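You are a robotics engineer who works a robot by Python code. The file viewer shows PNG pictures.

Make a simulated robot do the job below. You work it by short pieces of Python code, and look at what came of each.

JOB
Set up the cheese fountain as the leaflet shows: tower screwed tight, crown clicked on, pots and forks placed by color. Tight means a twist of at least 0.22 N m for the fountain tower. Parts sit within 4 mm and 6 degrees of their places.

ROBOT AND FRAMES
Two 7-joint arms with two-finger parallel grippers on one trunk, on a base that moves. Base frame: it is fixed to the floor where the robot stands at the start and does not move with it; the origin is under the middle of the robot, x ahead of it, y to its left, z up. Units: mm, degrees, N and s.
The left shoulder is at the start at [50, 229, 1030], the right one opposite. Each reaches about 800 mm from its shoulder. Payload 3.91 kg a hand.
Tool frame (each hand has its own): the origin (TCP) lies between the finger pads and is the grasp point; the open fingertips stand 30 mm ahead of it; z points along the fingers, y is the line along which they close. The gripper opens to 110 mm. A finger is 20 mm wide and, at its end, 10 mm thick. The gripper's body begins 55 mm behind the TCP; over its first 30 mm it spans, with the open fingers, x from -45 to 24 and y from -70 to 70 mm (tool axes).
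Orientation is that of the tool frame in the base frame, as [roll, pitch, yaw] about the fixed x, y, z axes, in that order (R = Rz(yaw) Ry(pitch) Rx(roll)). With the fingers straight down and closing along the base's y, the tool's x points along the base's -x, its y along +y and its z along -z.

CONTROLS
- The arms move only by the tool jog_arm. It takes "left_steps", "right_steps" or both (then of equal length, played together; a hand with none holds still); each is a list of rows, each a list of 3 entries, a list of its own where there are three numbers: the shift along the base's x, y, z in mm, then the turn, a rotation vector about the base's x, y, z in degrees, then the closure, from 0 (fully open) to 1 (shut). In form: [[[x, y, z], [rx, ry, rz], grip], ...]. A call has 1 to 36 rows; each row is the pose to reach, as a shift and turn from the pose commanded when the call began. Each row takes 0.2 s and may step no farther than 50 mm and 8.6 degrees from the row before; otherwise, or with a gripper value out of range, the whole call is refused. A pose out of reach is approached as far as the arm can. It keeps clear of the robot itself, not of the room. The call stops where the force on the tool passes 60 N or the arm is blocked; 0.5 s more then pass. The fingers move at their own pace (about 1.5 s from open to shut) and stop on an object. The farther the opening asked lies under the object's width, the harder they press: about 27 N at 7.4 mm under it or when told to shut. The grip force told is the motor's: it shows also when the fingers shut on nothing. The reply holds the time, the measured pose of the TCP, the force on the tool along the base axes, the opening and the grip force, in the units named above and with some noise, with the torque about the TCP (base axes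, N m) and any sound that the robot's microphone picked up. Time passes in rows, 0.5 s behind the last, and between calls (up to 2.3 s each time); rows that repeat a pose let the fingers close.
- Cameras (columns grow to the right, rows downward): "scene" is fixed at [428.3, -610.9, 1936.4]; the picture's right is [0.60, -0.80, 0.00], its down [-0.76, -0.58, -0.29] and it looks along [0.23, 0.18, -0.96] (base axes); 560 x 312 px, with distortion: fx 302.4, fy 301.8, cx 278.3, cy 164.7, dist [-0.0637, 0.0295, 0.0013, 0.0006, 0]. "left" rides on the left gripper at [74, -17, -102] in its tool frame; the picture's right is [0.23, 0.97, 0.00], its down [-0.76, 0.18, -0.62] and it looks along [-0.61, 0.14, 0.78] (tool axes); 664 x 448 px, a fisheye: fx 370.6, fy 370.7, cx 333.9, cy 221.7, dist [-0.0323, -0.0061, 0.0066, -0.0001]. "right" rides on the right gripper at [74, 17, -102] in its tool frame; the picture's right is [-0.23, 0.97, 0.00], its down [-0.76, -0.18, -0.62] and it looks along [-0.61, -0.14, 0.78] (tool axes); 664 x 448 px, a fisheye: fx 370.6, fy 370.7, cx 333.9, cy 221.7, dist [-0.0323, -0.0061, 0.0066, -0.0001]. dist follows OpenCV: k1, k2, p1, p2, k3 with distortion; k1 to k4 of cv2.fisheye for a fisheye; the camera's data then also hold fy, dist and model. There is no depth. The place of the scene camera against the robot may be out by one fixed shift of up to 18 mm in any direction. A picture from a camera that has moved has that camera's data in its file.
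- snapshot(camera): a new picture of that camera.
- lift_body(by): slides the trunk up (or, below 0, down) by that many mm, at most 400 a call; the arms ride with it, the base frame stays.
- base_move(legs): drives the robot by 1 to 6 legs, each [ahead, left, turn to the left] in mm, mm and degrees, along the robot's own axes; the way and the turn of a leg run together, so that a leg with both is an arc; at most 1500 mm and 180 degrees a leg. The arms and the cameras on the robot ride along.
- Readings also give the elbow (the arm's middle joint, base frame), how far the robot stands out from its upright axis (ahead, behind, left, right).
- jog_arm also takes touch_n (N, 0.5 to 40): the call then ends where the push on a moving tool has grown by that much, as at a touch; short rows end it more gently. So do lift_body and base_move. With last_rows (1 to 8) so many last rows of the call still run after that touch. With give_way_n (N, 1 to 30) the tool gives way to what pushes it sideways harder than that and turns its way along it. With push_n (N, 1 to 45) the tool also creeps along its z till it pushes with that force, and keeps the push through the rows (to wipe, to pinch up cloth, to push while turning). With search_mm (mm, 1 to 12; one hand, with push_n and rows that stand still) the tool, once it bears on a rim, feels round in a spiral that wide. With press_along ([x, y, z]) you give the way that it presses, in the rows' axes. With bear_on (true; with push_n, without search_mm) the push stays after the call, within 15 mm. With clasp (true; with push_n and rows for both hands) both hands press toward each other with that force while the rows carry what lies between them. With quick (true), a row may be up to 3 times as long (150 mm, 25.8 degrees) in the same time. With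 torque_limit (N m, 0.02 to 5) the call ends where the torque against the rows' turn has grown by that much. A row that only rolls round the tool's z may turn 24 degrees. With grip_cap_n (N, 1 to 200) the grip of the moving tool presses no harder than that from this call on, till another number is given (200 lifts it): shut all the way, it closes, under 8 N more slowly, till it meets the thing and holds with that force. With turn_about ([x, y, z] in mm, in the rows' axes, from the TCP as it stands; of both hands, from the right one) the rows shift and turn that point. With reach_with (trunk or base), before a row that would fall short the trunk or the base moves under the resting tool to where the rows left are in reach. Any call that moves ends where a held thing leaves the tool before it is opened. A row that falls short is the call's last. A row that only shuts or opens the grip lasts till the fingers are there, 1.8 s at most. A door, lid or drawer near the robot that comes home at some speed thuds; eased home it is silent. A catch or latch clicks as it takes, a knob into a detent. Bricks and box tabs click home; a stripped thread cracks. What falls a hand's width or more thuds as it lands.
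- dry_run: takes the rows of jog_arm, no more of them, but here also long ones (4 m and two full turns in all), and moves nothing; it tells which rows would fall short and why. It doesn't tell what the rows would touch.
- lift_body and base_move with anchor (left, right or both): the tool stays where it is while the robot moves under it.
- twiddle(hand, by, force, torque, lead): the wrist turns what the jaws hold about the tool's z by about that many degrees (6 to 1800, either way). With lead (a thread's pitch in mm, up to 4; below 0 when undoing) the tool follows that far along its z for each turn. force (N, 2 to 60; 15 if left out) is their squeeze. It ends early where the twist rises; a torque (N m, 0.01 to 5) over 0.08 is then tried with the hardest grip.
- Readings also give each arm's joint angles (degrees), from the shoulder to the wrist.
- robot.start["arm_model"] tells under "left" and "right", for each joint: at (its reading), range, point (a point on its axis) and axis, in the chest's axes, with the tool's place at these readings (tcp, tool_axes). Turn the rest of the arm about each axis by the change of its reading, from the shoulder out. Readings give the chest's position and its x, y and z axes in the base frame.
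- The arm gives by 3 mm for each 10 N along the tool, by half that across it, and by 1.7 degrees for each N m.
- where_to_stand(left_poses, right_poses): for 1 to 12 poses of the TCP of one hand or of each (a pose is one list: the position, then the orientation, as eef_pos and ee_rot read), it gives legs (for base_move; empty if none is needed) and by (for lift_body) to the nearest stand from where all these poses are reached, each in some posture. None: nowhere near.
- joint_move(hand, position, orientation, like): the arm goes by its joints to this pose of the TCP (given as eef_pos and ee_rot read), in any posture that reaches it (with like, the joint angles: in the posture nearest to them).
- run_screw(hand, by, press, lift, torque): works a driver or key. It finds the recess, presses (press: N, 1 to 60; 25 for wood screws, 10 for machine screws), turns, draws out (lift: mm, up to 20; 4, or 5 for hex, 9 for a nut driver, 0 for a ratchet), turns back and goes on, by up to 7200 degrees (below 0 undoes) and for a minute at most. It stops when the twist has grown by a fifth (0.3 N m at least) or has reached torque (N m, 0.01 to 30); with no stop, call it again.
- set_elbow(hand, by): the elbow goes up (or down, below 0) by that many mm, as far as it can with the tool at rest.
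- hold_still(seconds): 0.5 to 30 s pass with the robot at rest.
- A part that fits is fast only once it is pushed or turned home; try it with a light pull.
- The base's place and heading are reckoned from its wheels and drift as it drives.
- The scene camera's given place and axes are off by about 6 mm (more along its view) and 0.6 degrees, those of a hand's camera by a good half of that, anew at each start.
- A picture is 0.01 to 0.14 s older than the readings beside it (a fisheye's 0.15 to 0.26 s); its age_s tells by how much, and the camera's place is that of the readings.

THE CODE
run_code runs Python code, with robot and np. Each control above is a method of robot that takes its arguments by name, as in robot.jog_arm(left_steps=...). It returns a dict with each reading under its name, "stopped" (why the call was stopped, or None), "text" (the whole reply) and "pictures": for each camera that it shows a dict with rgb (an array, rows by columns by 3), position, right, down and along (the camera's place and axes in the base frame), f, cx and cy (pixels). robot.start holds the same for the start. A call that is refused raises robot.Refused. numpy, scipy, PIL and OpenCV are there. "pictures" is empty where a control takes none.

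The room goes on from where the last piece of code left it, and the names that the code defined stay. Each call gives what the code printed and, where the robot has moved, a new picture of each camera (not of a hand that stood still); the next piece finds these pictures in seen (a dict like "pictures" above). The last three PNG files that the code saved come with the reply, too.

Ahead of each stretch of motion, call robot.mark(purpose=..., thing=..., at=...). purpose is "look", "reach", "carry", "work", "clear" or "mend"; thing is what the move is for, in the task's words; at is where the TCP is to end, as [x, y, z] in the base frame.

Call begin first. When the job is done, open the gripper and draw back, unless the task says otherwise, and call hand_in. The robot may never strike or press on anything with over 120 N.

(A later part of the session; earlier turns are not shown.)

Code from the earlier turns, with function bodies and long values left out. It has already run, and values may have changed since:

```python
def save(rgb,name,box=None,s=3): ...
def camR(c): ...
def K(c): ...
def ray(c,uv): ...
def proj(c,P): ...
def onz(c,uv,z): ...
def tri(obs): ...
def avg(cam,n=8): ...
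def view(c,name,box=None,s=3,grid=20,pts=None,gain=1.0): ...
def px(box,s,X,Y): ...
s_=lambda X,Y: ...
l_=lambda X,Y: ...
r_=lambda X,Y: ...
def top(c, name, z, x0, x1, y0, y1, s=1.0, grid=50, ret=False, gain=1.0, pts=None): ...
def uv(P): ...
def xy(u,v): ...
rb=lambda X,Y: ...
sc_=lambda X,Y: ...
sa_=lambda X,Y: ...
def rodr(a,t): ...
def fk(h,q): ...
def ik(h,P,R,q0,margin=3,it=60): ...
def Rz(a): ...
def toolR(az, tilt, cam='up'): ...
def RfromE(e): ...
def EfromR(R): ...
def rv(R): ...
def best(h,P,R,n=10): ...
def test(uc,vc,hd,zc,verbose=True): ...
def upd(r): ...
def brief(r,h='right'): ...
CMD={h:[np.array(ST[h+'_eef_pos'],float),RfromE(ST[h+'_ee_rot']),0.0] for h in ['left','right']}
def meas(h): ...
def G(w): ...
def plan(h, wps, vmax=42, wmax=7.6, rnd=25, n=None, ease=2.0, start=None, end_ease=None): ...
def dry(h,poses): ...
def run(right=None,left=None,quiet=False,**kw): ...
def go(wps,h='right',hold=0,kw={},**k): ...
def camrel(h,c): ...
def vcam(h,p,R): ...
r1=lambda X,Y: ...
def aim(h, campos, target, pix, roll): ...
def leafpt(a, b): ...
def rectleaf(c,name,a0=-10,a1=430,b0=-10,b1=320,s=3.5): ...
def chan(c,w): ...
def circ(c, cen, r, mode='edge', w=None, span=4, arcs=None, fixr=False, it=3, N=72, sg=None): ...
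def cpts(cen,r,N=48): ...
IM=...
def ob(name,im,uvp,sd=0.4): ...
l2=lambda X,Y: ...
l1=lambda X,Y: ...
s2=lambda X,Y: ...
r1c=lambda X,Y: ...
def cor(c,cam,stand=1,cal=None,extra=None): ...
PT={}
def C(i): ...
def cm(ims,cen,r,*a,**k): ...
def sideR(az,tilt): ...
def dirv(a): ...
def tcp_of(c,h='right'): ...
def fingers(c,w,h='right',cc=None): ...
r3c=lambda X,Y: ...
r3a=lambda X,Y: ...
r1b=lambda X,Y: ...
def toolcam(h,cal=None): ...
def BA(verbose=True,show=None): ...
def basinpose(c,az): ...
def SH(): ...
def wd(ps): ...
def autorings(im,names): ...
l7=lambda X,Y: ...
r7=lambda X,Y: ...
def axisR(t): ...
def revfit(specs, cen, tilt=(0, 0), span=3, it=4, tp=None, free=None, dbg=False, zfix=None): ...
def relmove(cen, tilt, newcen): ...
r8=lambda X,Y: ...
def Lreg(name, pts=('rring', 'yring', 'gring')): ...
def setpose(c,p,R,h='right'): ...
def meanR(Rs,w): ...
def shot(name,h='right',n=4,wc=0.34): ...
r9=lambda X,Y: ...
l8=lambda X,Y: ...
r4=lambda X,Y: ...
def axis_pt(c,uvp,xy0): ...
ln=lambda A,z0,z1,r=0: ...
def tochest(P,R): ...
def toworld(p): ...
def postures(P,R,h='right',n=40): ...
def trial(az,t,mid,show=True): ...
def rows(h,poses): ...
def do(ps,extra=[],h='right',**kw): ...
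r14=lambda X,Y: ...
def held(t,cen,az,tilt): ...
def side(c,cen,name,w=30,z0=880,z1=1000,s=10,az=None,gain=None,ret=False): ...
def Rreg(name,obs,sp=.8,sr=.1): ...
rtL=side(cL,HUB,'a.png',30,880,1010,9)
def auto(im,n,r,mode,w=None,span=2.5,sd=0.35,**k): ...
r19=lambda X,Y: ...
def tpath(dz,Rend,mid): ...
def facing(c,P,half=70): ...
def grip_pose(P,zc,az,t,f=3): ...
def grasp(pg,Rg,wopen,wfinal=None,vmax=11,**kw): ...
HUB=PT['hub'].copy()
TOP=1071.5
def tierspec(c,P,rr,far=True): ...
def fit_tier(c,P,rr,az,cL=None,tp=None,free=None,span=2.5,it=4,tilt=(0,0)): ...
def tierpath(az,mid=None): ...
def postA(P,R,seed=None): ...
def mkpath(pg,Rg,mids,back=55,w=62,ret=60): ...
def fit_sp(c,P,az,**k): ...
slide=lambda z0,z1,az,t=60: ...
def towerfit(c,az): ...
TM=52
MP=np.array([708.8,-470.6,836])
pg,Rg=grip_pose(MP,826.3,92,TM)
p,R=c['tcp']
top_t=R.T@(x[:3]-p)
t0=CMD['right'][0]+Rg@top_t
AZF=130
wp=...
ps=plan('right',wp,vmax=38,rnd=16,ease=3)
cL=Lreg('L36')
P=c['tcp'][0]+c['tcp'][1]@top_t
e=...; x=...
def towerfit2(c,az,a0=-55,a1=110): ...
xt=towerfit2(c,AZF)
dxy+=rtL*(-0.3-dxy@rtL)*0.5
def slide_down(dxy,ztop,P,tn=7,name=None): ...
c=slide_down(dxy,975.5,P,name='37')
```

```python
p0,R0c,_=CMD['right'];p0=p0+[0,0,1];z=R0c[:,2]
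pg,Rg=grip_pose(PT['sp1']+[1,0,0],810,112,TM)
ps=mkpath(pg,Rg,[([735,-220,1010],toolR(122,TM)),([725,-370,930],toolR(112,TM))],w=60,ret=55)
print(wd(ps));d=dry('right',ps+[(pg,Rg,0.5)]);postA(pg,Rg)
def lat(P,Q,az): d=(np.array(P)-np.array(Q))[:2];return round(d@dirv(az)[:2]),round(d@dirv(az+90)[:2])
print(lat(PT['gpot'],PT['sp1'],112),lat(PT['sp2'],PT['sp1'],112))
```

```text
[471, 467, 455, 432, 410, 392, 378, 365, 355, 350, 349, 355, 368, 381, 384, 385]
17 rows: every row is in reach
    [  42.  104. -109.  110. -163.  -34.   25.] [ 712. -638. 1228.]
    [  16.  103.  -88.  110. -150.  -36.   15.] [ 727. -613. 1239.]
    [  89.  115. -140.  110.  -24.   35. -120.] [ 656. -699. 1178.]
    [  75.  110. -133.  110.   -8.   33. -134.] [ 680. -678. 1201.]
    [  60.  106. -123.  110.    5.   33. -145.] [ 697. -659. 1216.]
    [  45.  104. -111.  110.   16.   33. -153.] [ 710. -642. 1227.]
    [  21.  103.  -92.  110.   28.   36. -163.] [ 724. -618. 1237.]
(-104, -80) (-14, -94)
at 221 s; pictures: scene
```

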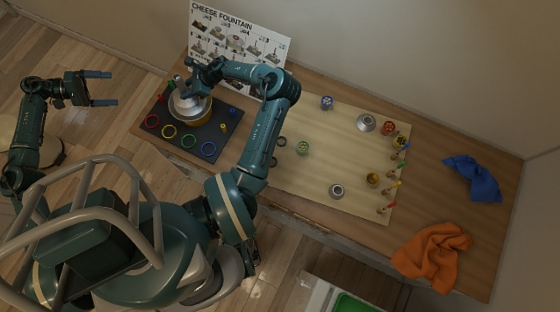

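```python
AZ=88
pg,Rg=grip_pose(PT['sp1']+[1,0,0],810,AZ,TM)
ps=mkpath(pg,Rg,[([735,-220,1010],toolR(112,TM)),([715,-375,935],toolR(92,TM))],w=60,ret=55)
print(wd(ps),lat(PT['gpot'],PT['sp1'],AZ));d=dry('right',ps+[(pg,Rg,0.5)])
if 'every row' in d['text']:
    robot.mark(purpose='clear',thing='medium tier',at=[float(a) for a in p0-55*z])
    run(right=[(p0,R0c,G(56))],quiet=True)
    robot.mark(purpose='reach',thing='spacer',at=[float(a) for a in pg])
    r=run(right=ps);c=shot('R38')
    x,e=fit_sp(c,PT['sp1']+[1,0,1],AZ+5,tp=0.01)
    view(c,'a.png',(240,60,440,220),5,pts=np.concatenate(e))
    IM['L38']=('left',1,avg('left',8));cL=Lreg('L38');side(cL,HUB,'b.png',90,830,1030,5)
```

```text
[471, 467, 452, 423, 396, 373, 352, 333, 316, 305, 300, 301, 307, 318, 324, 326] (-62, -115)
17 rows: every row is in reach
t 225.4 stop None pos [ 692.9 -428.8  870.8] rot [-179.7  -52.4   87.5] F [ 0.1  0.3 -0.6] T [0.03, 0.04, 0.01] w 60.1 g 0.0
  q [  69.  127. -133.  123.   16.   22. -150.] elbow [ 612. -726. 1240.] chest [ 237.4 -389.4 1190.9]
  > right joints allow a turn about the tool's z of: [360.0, -80.0]
  err [0.9 1.8 0.6] [ 0.4  0.2 -0.3]
R38 tcp [ 692.3 -428.9  870.3] cam-cmd [-0.1  3.3 -0.4] eef-cmd [0.9 1.8 0.6] [ 0.4  0.3 -0.1] [ 0.4  0.2 -0.3]
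fit [ 693.9 -371.4  819.2] tilt [-0. -0.] {} res [(33, 0.17), (28, 0.2), (28, 0.28), (25, 0.23)]
right of picture = [-0.45, -0.89, 0.0]
at 225 s; pictures: scene, right, a.png, b.png
```

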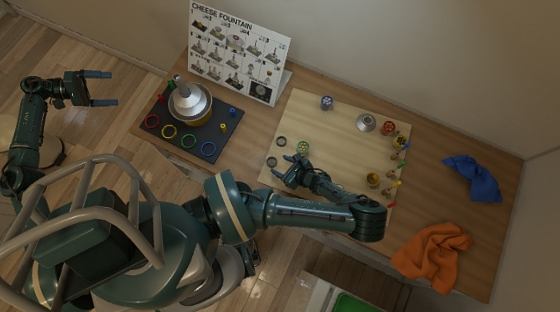

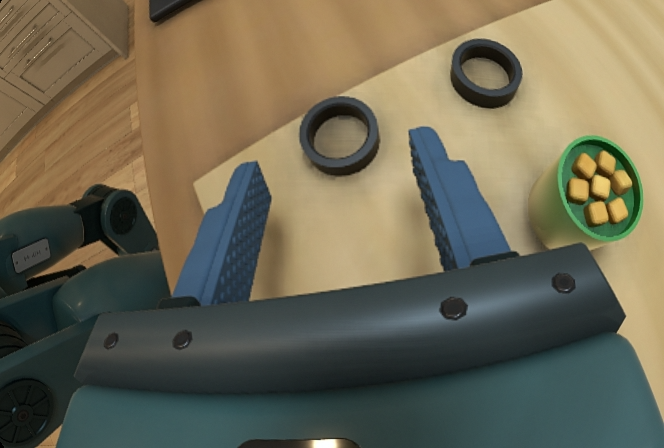

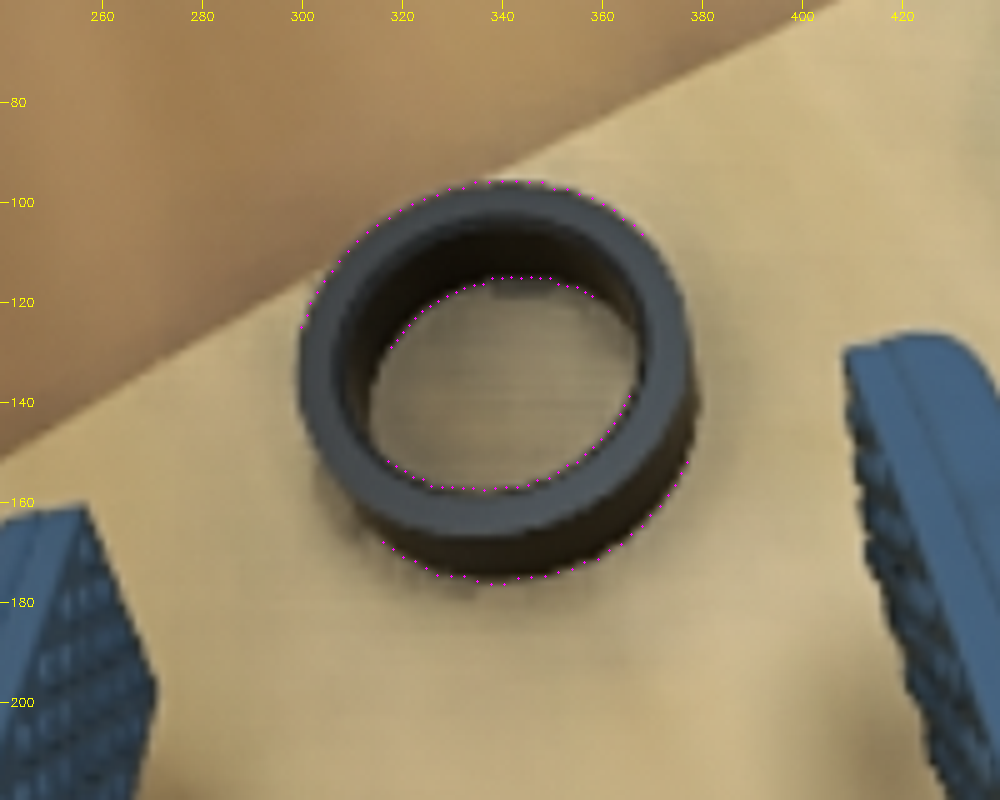

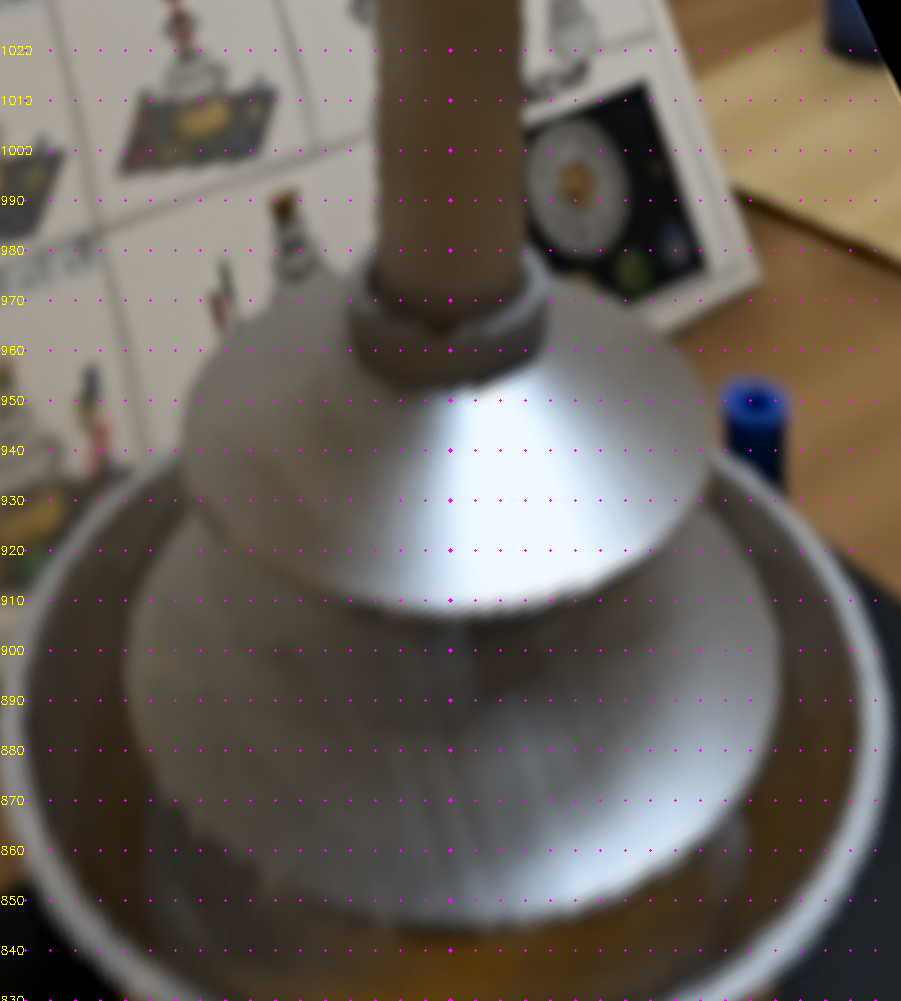

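```python
SP=np.array([693.7,-373,822])
pg,Rg=grip_pose(SP,809.6,AZ,TM);pg+=[-0.3,-1,0]
r=grasp(pg,Rg,54);c=shot('R39')
x,e=fit_sp(c,SP,AZ+5,tp=0.01)
p,R=c['tcp'];top_t=R.T@(x[:3]-p);print(top_t)
assert 40<r['right_width']<42.5
t0=CMD['right'][0]+Rg@top_t;AZF=125
wp=[held(top_t,t0+[0,0,70],AZ+3,TM),held(top_t,[715,-250,1010],110,TM),held(top_t,[700,-90,1110],122,TM),held(top_t,[HUB[0],HUB[1],1110],AZF,TM),held(top_t,[HUB[0],HUB[1],TOP+14+8],AZF,TM)]
ps=plan('right',wp,vmax=38,rnd=16,ease=3);print(wd(ps))
robot.mark(purpose='carry',thing='spacer',at=[float(a) for a in held(top_t,[HUB[0],HUB[1],989],AZF,TM)[0]])
r=do(ps,slide(1080,980,AZF,TM));c=shot('R40')
IM['L40']=('left',1,avg('left',8));cL=Lreg('L40');side(cL,HUB,'b.png',45,1040,1120,9)
P=c['tcp'][0]+c['tcp'][1]@top_t
xt=towerfit2(c,AZF,-50,130);print('held',P,'offset',xt[:2]-P[:2],'vs hub',HUB[:2]-P[:2],'along rtL',(xt-P)@rtL)
view(c,'a.png',(260,110,420,260),6,pts=np.r_[proj(c,cpts(xt-[0,0,1],14.7)),proj(c,cpts(xt,11.1)),proj(c,cpts(P-[0,0,13.5],16.2))])
```

```text
12 rows: every row is in reach
t 228.3 stop None pos [ 692.1 -388.   836.2] rot [-180.   -52.1   87.8] F [0.2 0.1 0.3] T [0.0, 0.03, -0.02] w 40.7 g 27.2
  q [  84.  121. -144.  120.   18.   14. -152.] elbow [ 631. -713. 1191.] chest [ 237.4 -389.4 1190.8]
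  > right joints allow a turn about the tool's z of: [360.0, -90.0]
  err [-0.8  1.1  0.3] [ 0.1 -0.  -0.2]
R39 tcp [ 692.6 -388.6  835.8] cam-cmd [ 0.   0.4 -0.7] eef-cmd [-0.8  1.1  0.3] [ 0.   0.1 -0.1] [ 0.1 -0.  -0.2]
fit [ 693.5 -373.6  823.4] tilt [-0.  0.] {} res [(33, 0.14), (28, 0.24), (28, 0.36), (25, 0.37)]
[-0.6  0.3 19.5]
[334, 323, 307, 295, 292, 294, 302, 313, 323, 335, 350, 369, 391, 410, 430, 445, 450, 451]
23 rows: every row is in reach
t 232.3 stop None pos [ 683.8   -2.9 1106.7] rot [-179.7  -52.3  124.4] F [ 0.6 -1.  -0.4] T [0.01, 0.02, -0.01] w 40.7 g 27.1
  q [-43. 139.  23.  92.   9.  36. -86.] elbow [ 722. -391. 1353.] chest [ 236.7 -391.  1191.3]
  > right joints allow a turn about the tool's z of: [270.0, -120.0]
  err [-0.  -0.9  0.8] [ 0.1  0.3 -0.4]
R40 tcp [ 683.6   -1.6 1106.3] cam-cmd [-0.6  2.   0.4] eef-cmd [-0.  -0.9  0.8] [ 0.1  0.2 -0.4] [ 0.1  0.3 -0.4]
right of picture = [-0.45, -0.89, 0.0]
fit [ 675.9   10.5 1071.5] tilt [ 0. -0.] {} res [(35, 0.59)]
held [ 675.3   10.9 1093.9] offset [ 0.7 -0.4] vs hub [ 0.2 -0.4] along rtL 0.03643859398267858
at 232 s; pictures: scene, right, b.png, a.png
```

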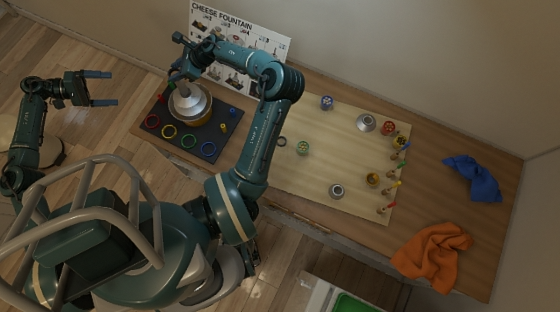

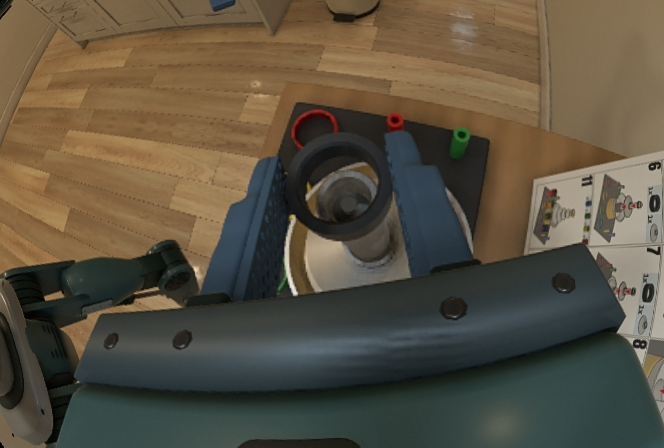

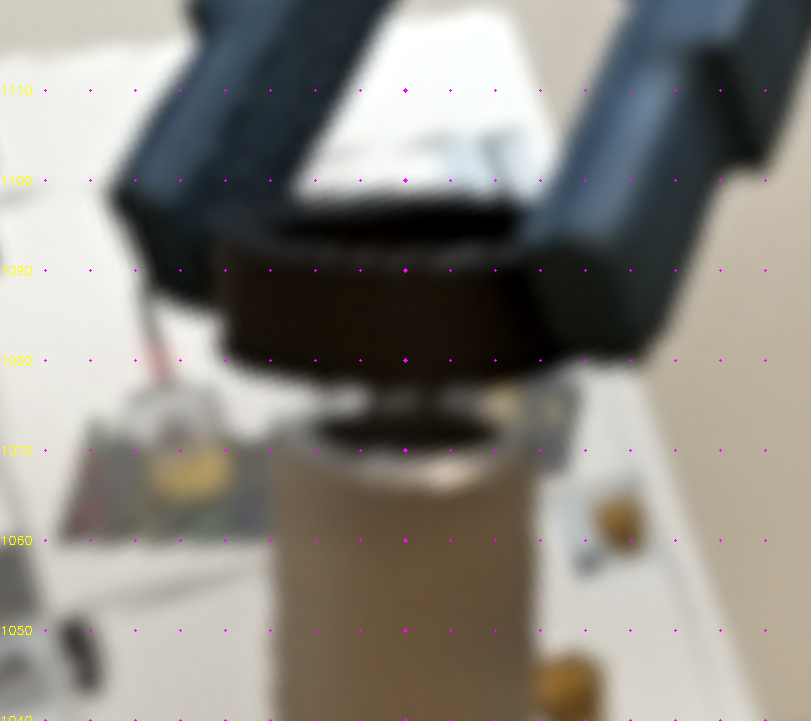

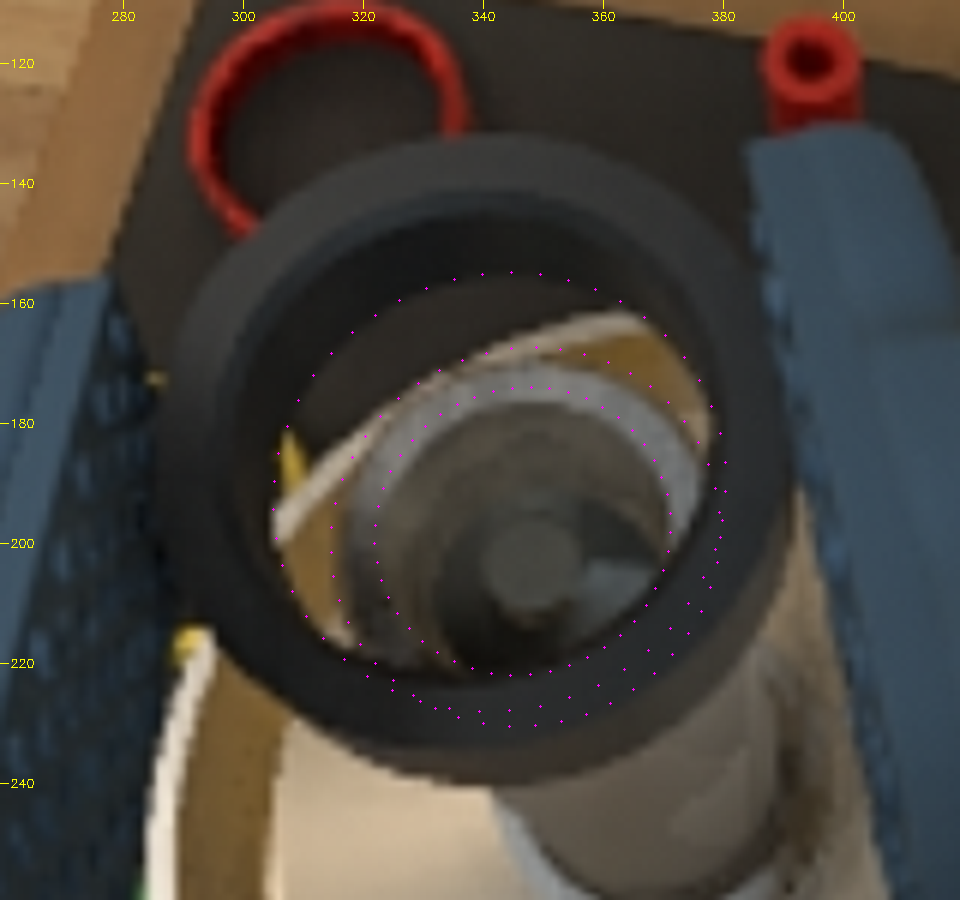

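```python
c=slide_down(np.array([0.9,-0.7,0]),989,P,name='41')
```

```text
20 rows: every row is in reach
t 237.1 stop None pos [ 684.7   -1.2 1001.3] rot [-180.   -52.4  124.5] F [-1.2  0.6  2.7] T [0.04, 0.0, 0.01] w 40.7 g 26.9
  q [-61. 135.  31.  91.   9.  29. -97.] elbow [ 748. -374. 1284.] chest [ 236.3 -391.1 1191.3]
  > right joints allow a turn about the tool's z of: [290.0, -90.0]
  err [-0.   1.5  3.3] [ 0.3  0.2 -0.5]
R41 tcp [ 685.1   -1.2 1000.7] cam-cmd [0.8 1.4 2.2] eef-cmd [-0.   1.5  3.3] [ 0.2  0.2 -0.4] [ 0.3  0.2 -0.5]
top [676.8  11.4 988.4]
right of picture = [-0.45, -0.89, 0.0]
at 237 s; pictures: scene, right, b.png
```

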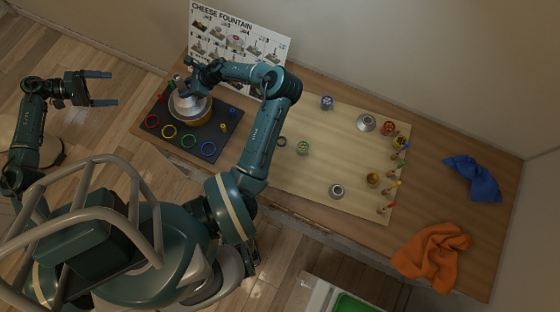

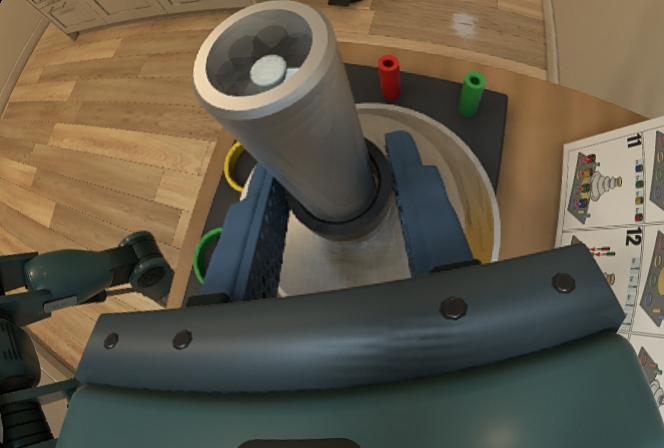

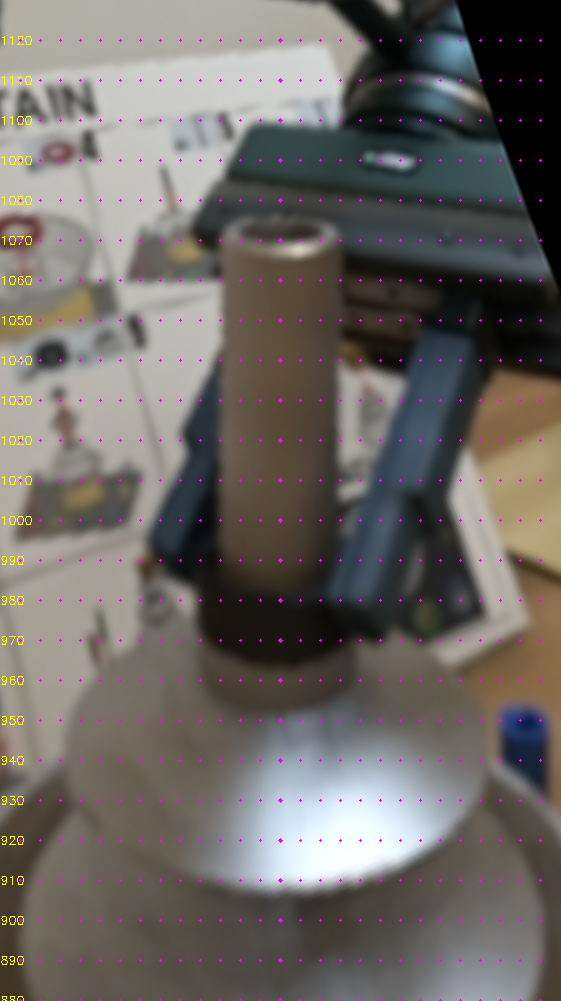

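```python
p0,R0c,_=CMD['right'];p0=p0+[0,0,2];z=R0c[:,2]
AZ=-22
pg,Rg=grip_pose(PT['smalltop'],826.8,AZ,TM)
ps=mkpath(pg,Rg,[([850,-270,1000],toolR(75,60)),([965,-470,950],toolR(10,58))],w=60,ret=55)
print(wd(ps),lat(PT['rpot'],PT['smalltop'],AZ),lat(PT['bpot'],PT['smalltop'],AZ));d=dry('right',ps+[(pg,Rg,0.5)])
if 'every row' in d['text']:
    robot.mark(purpose='clear',thing='spacer',at=[float(a) for a in p0-55*z])
    run(right=[(p0,R0c,G(56))],quiet=True)
    robot.mark(purpose='reach',thing='small tier',at=[float(a) for a in pg])
    r=run(right=ps);c=shot('R42')
    P=PT['smalltop'];x,e=fit_tier(c,P,42,AZ,tp=0.01,free={'rr':[(2,'r')]})
    view(c,'a.png',(200,30,560,280),4,pts=np.concatenate(e))
    IM['L42']=('left',1,avg('left',8));cL=Lreg('L42');side(cL,HUB,'b.png',90,830,1030,5)
```

```text
[456, 450, 435, 413, 394, 379, 368, 362, 359, 355, 350, 348, 347, 348, 352, 358, 367, 376, 385, 396, 410, 429, 447, 453] (48, -70) (-102, 150)
25 rows: every row is in reach
t 243.0 stop None pos [1012.4 -554.   888.4] rot [-179.8  -52.1  -22.2] F [0.2 0.1 0.6] T [0.01, 0.03, -0.01] w 59.9 g 0.0
  q [ 128.  122. -139.   92.   16.  -62.  -94.] elbow [ 646. -681. 1087.] chest [ 237.2 -389.6 1189.4]
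  > right joints allow a turn about the tool's z of: [300.0, -110.0]
  err [1.1 0.6 1.4] [ 0.1 -0.1 -0. ]
R42 tcp [1011.9 -553.8  887.5] cam-cmd [0.7 2.  0.2] eef-cmd [1.1 0.6 1.4] [ 0.1 -0.  -0.1] [ 0.1 -0.1 -0. ]
fit [1066.5 -578.3  834.7] tilt [0. 0.] {'rr': np.float64(0.24)} res [(66, 0.18), (89, 0.42), (35, 0.11)]
right of picture = [-0.45, -0.89, 0.0]
at 243 s; pictures: scene, right, a.png, b.png
```

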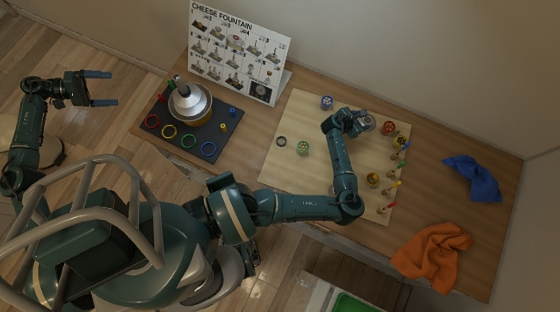

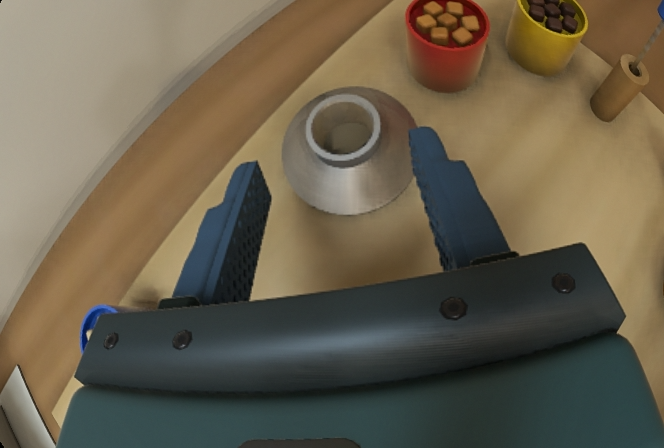

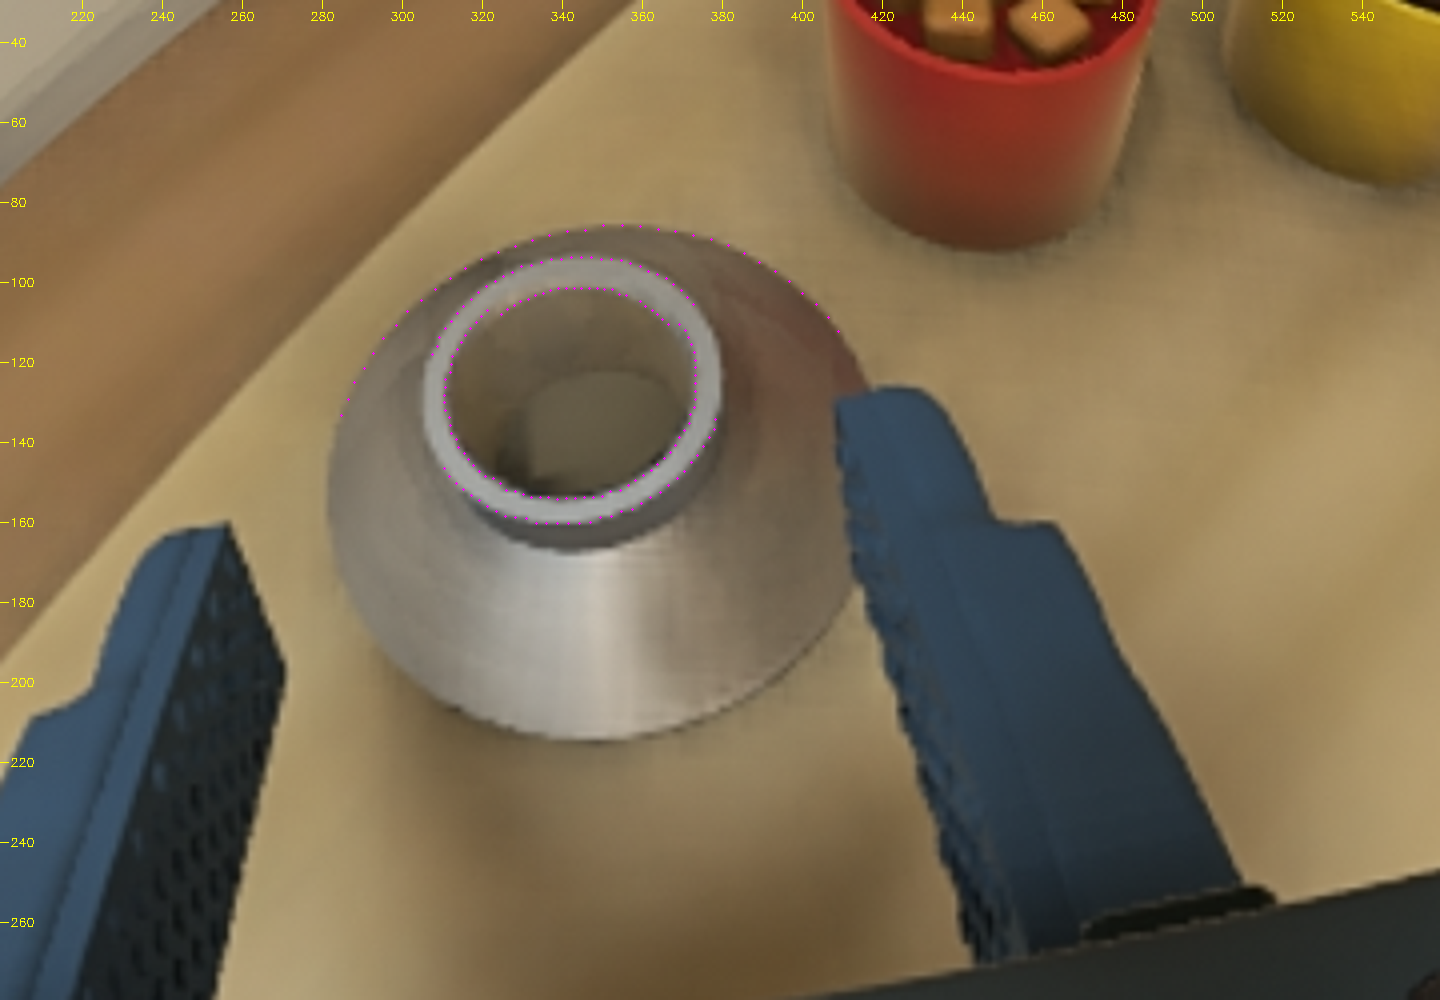

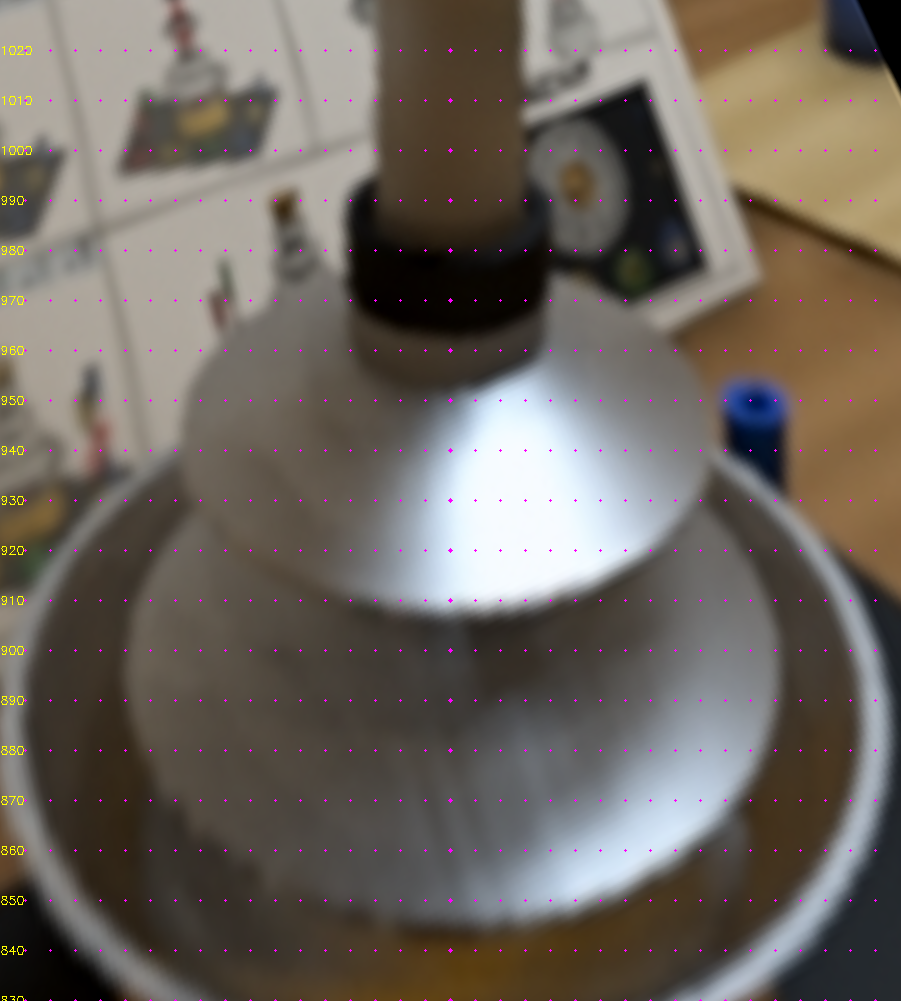

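```python
MP=np.array([1066,-578,836])
pg,Rg=grip_pose(MP,826.3,AZ,TM);pg+=[-0.5,-0.6,0]
r=grasp(pg,Rg,54);c=shot('R43')
x,e=revfit([(c,0,20.3,'in',None,[(AZ-65,AZ+65),(AZ+115,AZ+245)]),(c,-26,42.2,'edge',None,[(AZ-60,AZ+60)])],MP,tp=0.01,span=2)
p,R=c['tcp'];top_t=R.T@(x[:3]-p);print(top_t)
assert 38<r['right_width']<40
t0=CMD['right'][0]+Rg@top_t;AZF=58
wp=[held(top_t,t0+[-5,3,70],AZ,TM),held(top_t,[940,-400,1020],18,TM),held(top_t,[770,-120,1126],48,TM),held(top_t,[HUB[0],HUB[1],1126],AZF,TM),held(top_t,[HUB[0],HUB[1],TOP+29+8],AZF,TM)]
ps=plan('right',wp,vmax=40,rnd=16,ease=3);print(wd(ps))
robot.mark(purpose='carry',thing='small tier',at=[float(a) for a in held(top_t,[HUB[0],HUB[1],1017],AZF,TM)[0]])
r=do(ps,slide(1090,1010,AZF,TM));c=shot('R44')
IM['L44']=('left',1,avg('left',8));cL=Lreg('L44');side(cL,HUB,'b.png',55,1040,1130,8)
P=c['tcp'][0]+c['tcp'][1]@top_t
xt=towerfit2(c,AZF);print('held',P,'offset',xt[:2]-P[:2],'vs hub',HUB[:2]-P[:2],'along rtL',(xt-P)@rtL)
view(c,'a.png',(260,110,420,260),6,pts=np.r_[proj(c,cpts(xt-[0,0,1],14.7)),proj(c,cpts(xt,11.1)),proj(c,cpts(P-[0,0,29],16.2)),proj(c,cpts(P,20.3))])
```

```text
12 rows: every row is in reach
t 245.9 stop None pos [1051.3 -573.6  853.7] rot [-179.8  -51.9  -22.2] F [-0.1 -0.7  0.4] T [0.01, 0.01, 0.01] w 38.0 g 27.1
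  q [ 145.  125. -146.   76.   12.  -54. -104.] elbow [ 655. -646. 1040.] chest [ 237.3 -389.6 1189.6]
  > right joints allow a turn about the tool's z of: [300.0, -70.0]
  err [-0.2 -0.7  1.1] [ 0.2  0.  -0. ]
R43 tcp [1051.4 -573.1  853. ] cam-cmd [-0.   0.1  0.1] eef-cmd [-0.2 -0.7  1.1] [ 0.1 -0.1 -0.3] [ 0.2  0.  -0. ]
fit [1064.  -578.5  836.8] tilt [-0. -0.] {} res [(66, 0.17), (27, 0.18)]
[-4.4  0.3 20.8]
Traceback (most recent call last):
  File "code85", line 7, in <module>
    assert 38<r['right_width']<40
           ^^^^^^^^^^^^^^^^^^^^^^
AssertionError
at 246 s; pictures: scene, right
```

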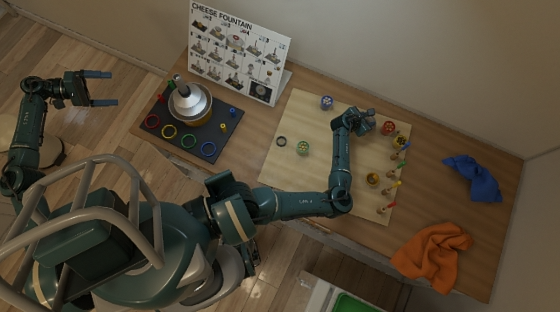

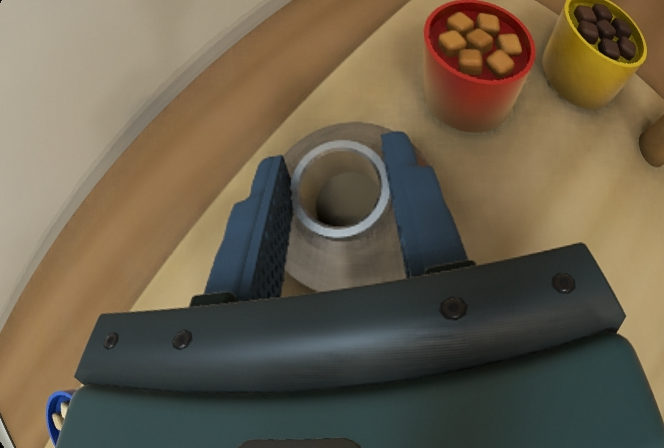

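```python
t0=CMD['right'][0]+Rg@top_t;AZF=58
wp=[held(top_t,t0+[-5,3,70],AZ,TM),held(top_t,[940,-400,1020],18,TM),held(top_t,[770,-120,1126],48,TM),held(top_t,[HUB[0],HUB[1],1126],AZF,TM),held(top_t,[HUB[0],HUB[1],TOP+29+8],AZF,TM)]
ps=plan('right',wp,vmax=40,rnd=16,ease=3);print(wd(ps))
robot.mark(purpose='carry',thing='small tier',at=[float(a) for a in held(top_t,[HUB[0],HUB[1],1017],AZF,TM)[0]])
r=do(ps,slide(1090,1010,AZF,TM));c=shot('R44')
IM['L44']=('left',1,avg('left',8));cL=Lreg('L44');side(cL,HUB,'b.png',55,1040,1130,8)
P=c['tcp'][0]+c['tcp'][1]@top_t
xt=towerfit2(c,AZF);print('held',P,'offset',xt[:2]-P[:2],'vs hub',HUB[:2]-P[:2],'along rtL',(xt-P)@rtL)
view(c,'a.png',(260,110,420,260),6,pts=np.r_[proj(c,cpts(xt-[0,0,1],14.7)),proj(c,cpts(xt,11.1)),proj(c,cpts(P-[0,0,29],16.2)),proj(c,cpts(P,20.3))])
```

```text
[501, 492, 477, 451, 421, 394, 369, 347, 329, 312, 298, 287, 280, 276, 276, 280, 288, 298, 308, 321, 337, 350, 353, 353]
29 rows: every row is in reach
t 251.1 stop None pos [ 669.2   -1.3 1125.8] rot [180.  -52.3  57.6] F [ 0.7  0.2 -1.9] T [0.0, -0.01, 0.03] w 38.0 g 26.7
  q [ 120.   47. -116.  117.   53.  -66.  -94.] elbow [ 748. -376. 1296.] chest [ 237.5 -390.4 1190.6]
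  > right joints allow a turn about the tool's z of: [360.0, -90.0]
  err [ 1.2 -0.3  1. ] [ 0.3 -0.2 -0.4]
R44 tcp [ 669.    -0.8 1125.5] cam-cmd [1.8 1.1 1.3] eef-cmd [ 1.2 -0.3  1. ] [ 0.2 -0.1 -0.4] [ 0.3 -0.2 -0.4]
right of picture = [-0.45, -0.89, 0.0]
fit [ 676.     9.4 1071.5] tilt [ 0. -0.] {} res [(40, 0.35)]
held [ 676.5   10.7 1109.3] offset [-0.5 -1.4] vs hub [-1.1 -0.3] along rtL 1.4843358933740713
at 251 s; pictures: scene, right, b.png, a.png
```

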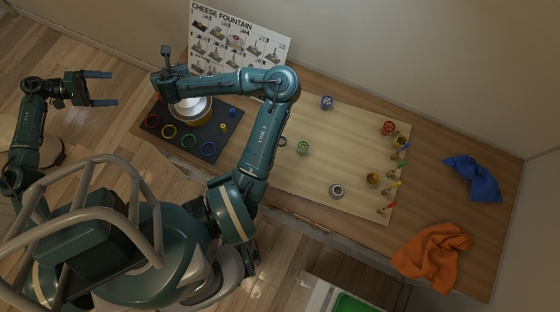

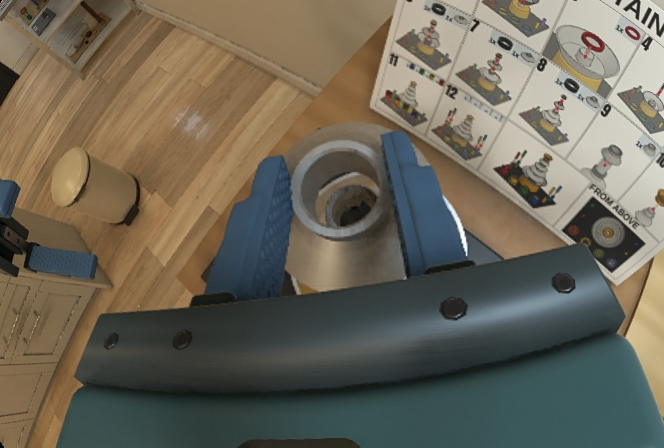

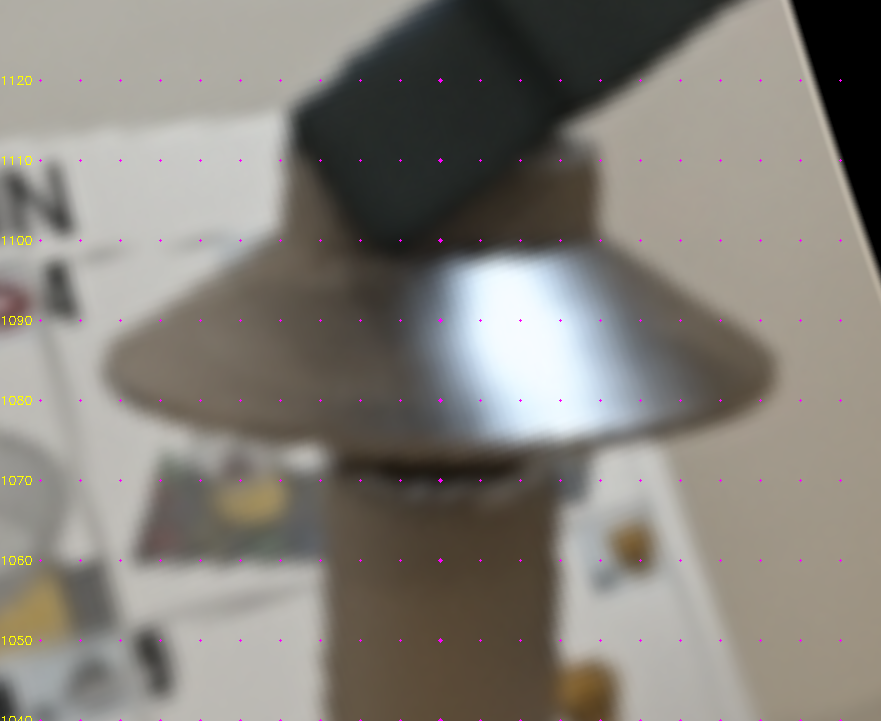

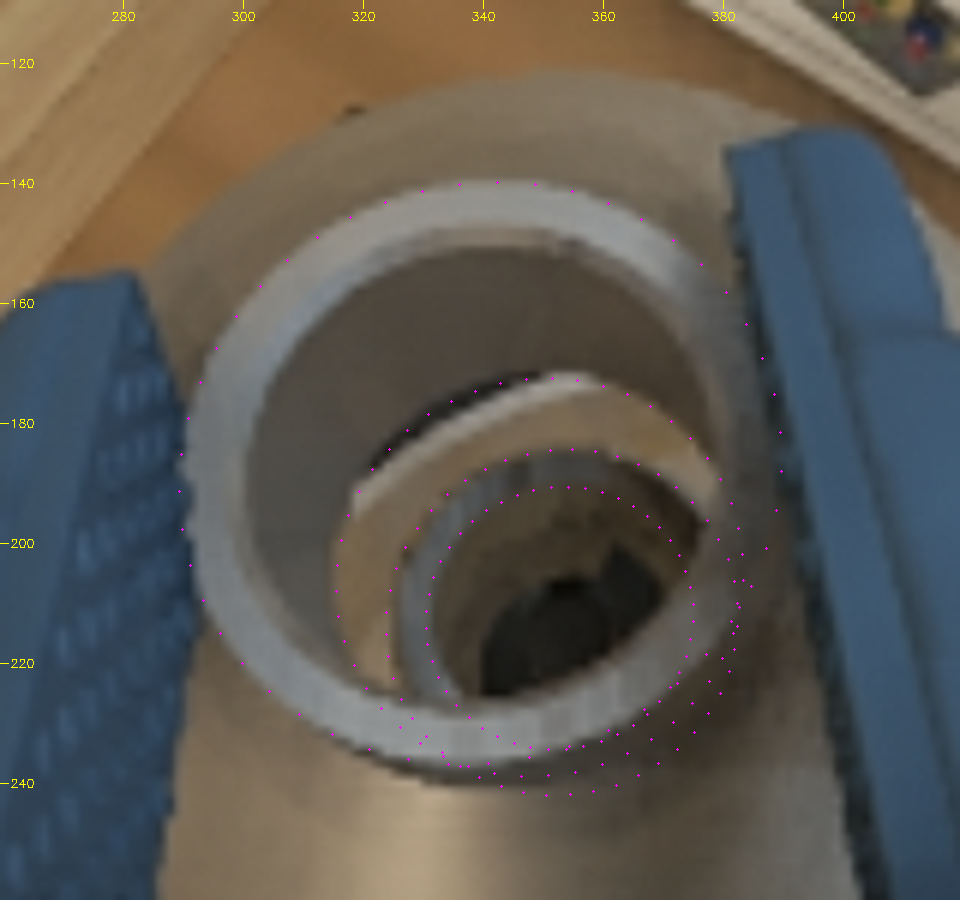

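```python
dxy=0.7*rtL+0.3*CMD['right'][1][:,1]
c=slide_down(dxy,1016,P,name='45')
```

```text
18 rows: every row is in reach
t 255.4 stop None pos [ 668.8   -1.1 1033. ] rot [179.9 -52.6  57.6] F [ 0.8 -2.   3.9] T [-0.1, 0.0, 0.01] w 38.0 g 26.8
  q [ 108.   45. -120.  117.   37.  -64.  -83.] elbow [ 752. -359. 1255.] chest [ 237.5 -390.2 1189.7]
  > right joints allow a turn about the tool's z of: [350.0, -110.0]
  err [0.9 0.7 4.6] [ 0.5 -0.4 -0.5]
R45 tcp [ 668.9   -1.1 1032.3] cam-cmd [1.  0.6 3.2] eef-cmd [0.9 0.7 4.6] [ 0.3 -0.2 -0.6] [ 0.5 -0.4 -0.5]
top [ 676.6   10.4 1016.2]
right of picture = [-0.45, -0.89, 0.0]
at 255 s; pictures: scene, right, b.png
```

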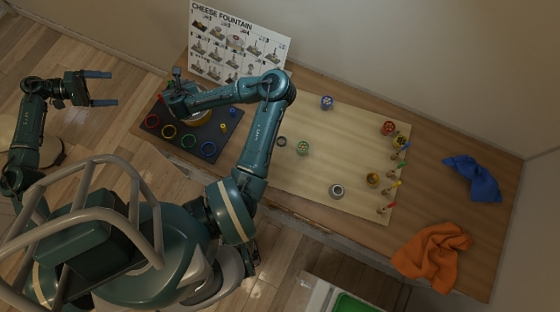

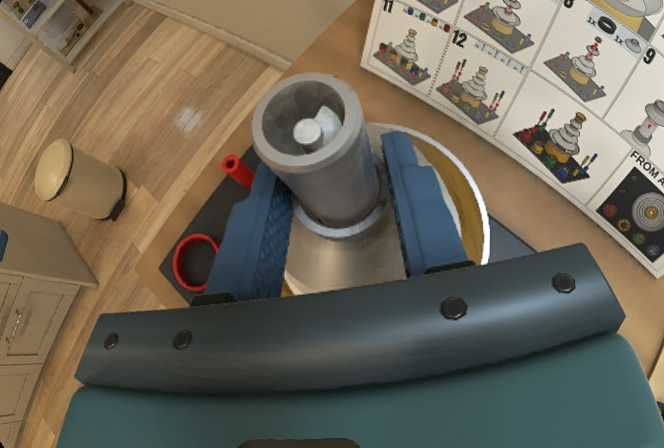

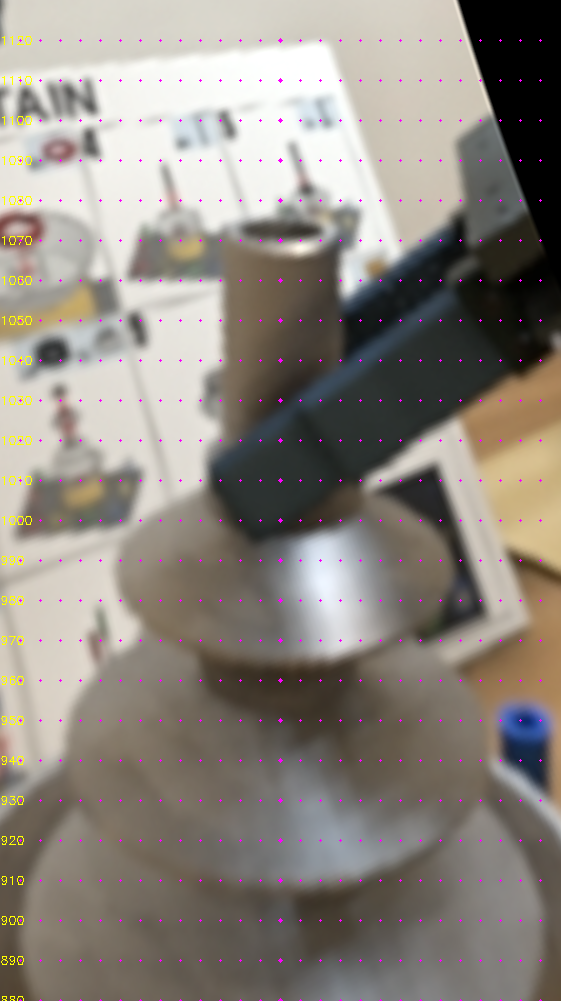

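```python
p0,R0c,_=CMD['right'];p0=p0+[0,0,3];z=R0c[:,2]
AZ=32
pg,Rg=grip_pose(PT['sp2'],810,AZ,45)
ps=mkpath(pg,Rg,[([765,-200,1020],toolR(48,48))],w=58,ret=50)
print(wd(ps),lat(PT['gpot'],PT['sp2'],AZ));d=dry('right',ps+[(pg,Rg,0.5)]);postA(pg,Rg)
if 'every row' in d['text']:
    robot.mark(purpose='clear',thing='small tier',at=[float(a) for a in p0-50*z])
    run(right=[(p0,R0c,G(56))],quiet=True)
    robot.mark(purpose='reach',thing='spacer',at=[float(a) for a in pg])
    r=run(right=ps);c=shot('R46')
    x,e=fit_sp(c,PT['sp2'],AZ+5,tp=0.01,zfix=0.05)
    view(c,'a.png',(240,60,440,220),5,pts=np.concatenate(e))
    IM['L46']=('left',1,avg('left',8));cL=Lreg('L46');side(cL,HUB,'b.png',90,830,1080,4)
```

```text
[345, 325, 301, 284, 271, 263, 259, 248, 230, 217, 209, 207, 218, 236, 243] (-29, -86)
16 rows: right hand would fall short: row 10, 11, 12, 13, 14 (row 10: joint 4 at its end (1 is at the shoulder); short by 31.0 mm and 2.0 degrees; another posture of the arm reaches the last pose; with reach_with the robot looks for a place from which the rows are in reach)
    [  61.   97. -120.  130.  -13.  -54.  -61.] [ 723. -624. 1191.]
    [ 37.  96. -98. 130. -14. -55. -57.] [ 731. -612. 1199.]
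    [ 15.  96. -78. 130. -14. -56. -54.] [ 736. -603. 1205.]
    [ -2.  97. -61. 130. -15. -56. -51.] [ 740. -593. 1211.]
at 255 s; pictures: scene
```

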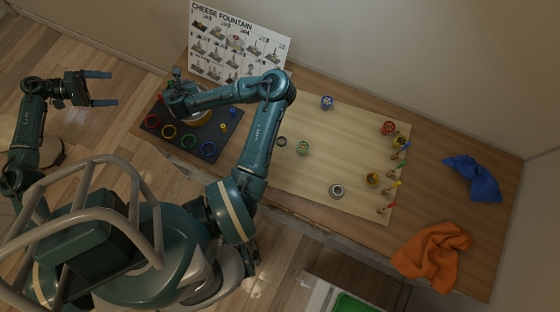

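```python
AZ=55;T3=20
pg,Rg=grip_pose(PT['sp2'],809.5,AZ,T3,f=0);print(pg)
ps=mkpath(pg,Rg,[([770,-190,1020],toolR(56,35))],w=60,ret=50)
print(wd(ps),lat(PT['gpot'],PT['sp2'],AZ));d=dry('right',ps+[(pg,Rg,0.5),([675,10,1140],Rg,1),([675,10,1050],Rg,1)]);postA(pg,Rg)
if 'every row' in d['text']:
    robot.mark(purpose='clear',thing='small tier',at=[float(a) for a in p0-50*z])
    run(right=[(p0,R0c,G(56))],quiet=True)
    robot.mark(purpose='reach',thing='spacer',at=[float(a) for a in pg])
    r=run(right=ps);c=shot('R46')
    x,e=revfit([(c,-7,21.3,'out',None,None),(c,-7,16,'in',None,None)],PT['sp2'],tp=0.01,zfix=0.05,span=3)
    view(c,'a.png',(240,40,440,220),5,pts=np.concatenate(e))
    IM['L46']=('left',1,avg('left',8));cL=Lreg('L46');side(cL,HUB,'b.png',90,830,1080,4)
```

```text
[ 784.7 -351.   841.4]
[345, 326, 305, 295, 291, 291, 296, 296, 287, 281, 278, 279, 286, 296, 300] (-61, -68)
18 rows: every row is in reach
    [  78.  103. -116.  121.   55.  -40. -140.] [ 707. -647. 1192.]
    [  63.  102. -104.  121.   54.  -37. -137.] [ 713. -639. 1205.]
    [  36.  102.  -81.  121.   53.  -33. -131.] [ 722. -622. 1226.]
    [  22.  102.  -69.  121.   51.  -30. -127.] [ 727. -611. 1237.]
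    [-43. 130. -31. 121. -26. -17. -25.] [ 746. -446. 1318.]
    [  91.  105. -127.  121. -125.   43.   37.] [ 699. -656. 1177.]
    [  76.  103. -115.  121. -125.   39.   41.] [ 707. -646. 1194.]
    [  62.  102. -103.  121. -126.   37.   44.] [ 714. -638. 1206.]
    [  40.  102.  -84.  121. -127.   33.   49.] [ 721. -624. 1224.]
    [  21.  102.  -68.  121. -129.   30.   53.] [ 728. -610. 1238.]
t 259.6 stop None pos [ 774.  -364.7  895.4] rot [179.7 -20.4  54.8] F [0.4 0.1 0.1] T [0.01, -0.02, 0.01] w 60.0 g 0.2
  q [  98.  116. -121.  129.   61.  -55. -152.] elbow [ 659. -694. 1166.] chest [ 237.5 -388.9 1189.8]
  > right joints allow a turn about the tool's z of: [350.0, -20.0]
  err [0.1 1.7 2.3] [ 0.2 -0.5 -0.3]
R46 tcp [ 773.8 -365.2  893.7] cam-cmd [-0.4  2.1 -0.6] eef-cmd [0.1 1.7 2.3] [ 0.2 -0.4 -0.2] [ 0.2 -0.5 -0.3]
fit [ 785.1 -351.8  822. ] tilt [0. 0.] {} res [(90, 1.37), (90, 0.73)]
right of picture = [-0.45, -0.89, 0.0]
at 260 s; pictures: scene, right, a.png, b.png
```

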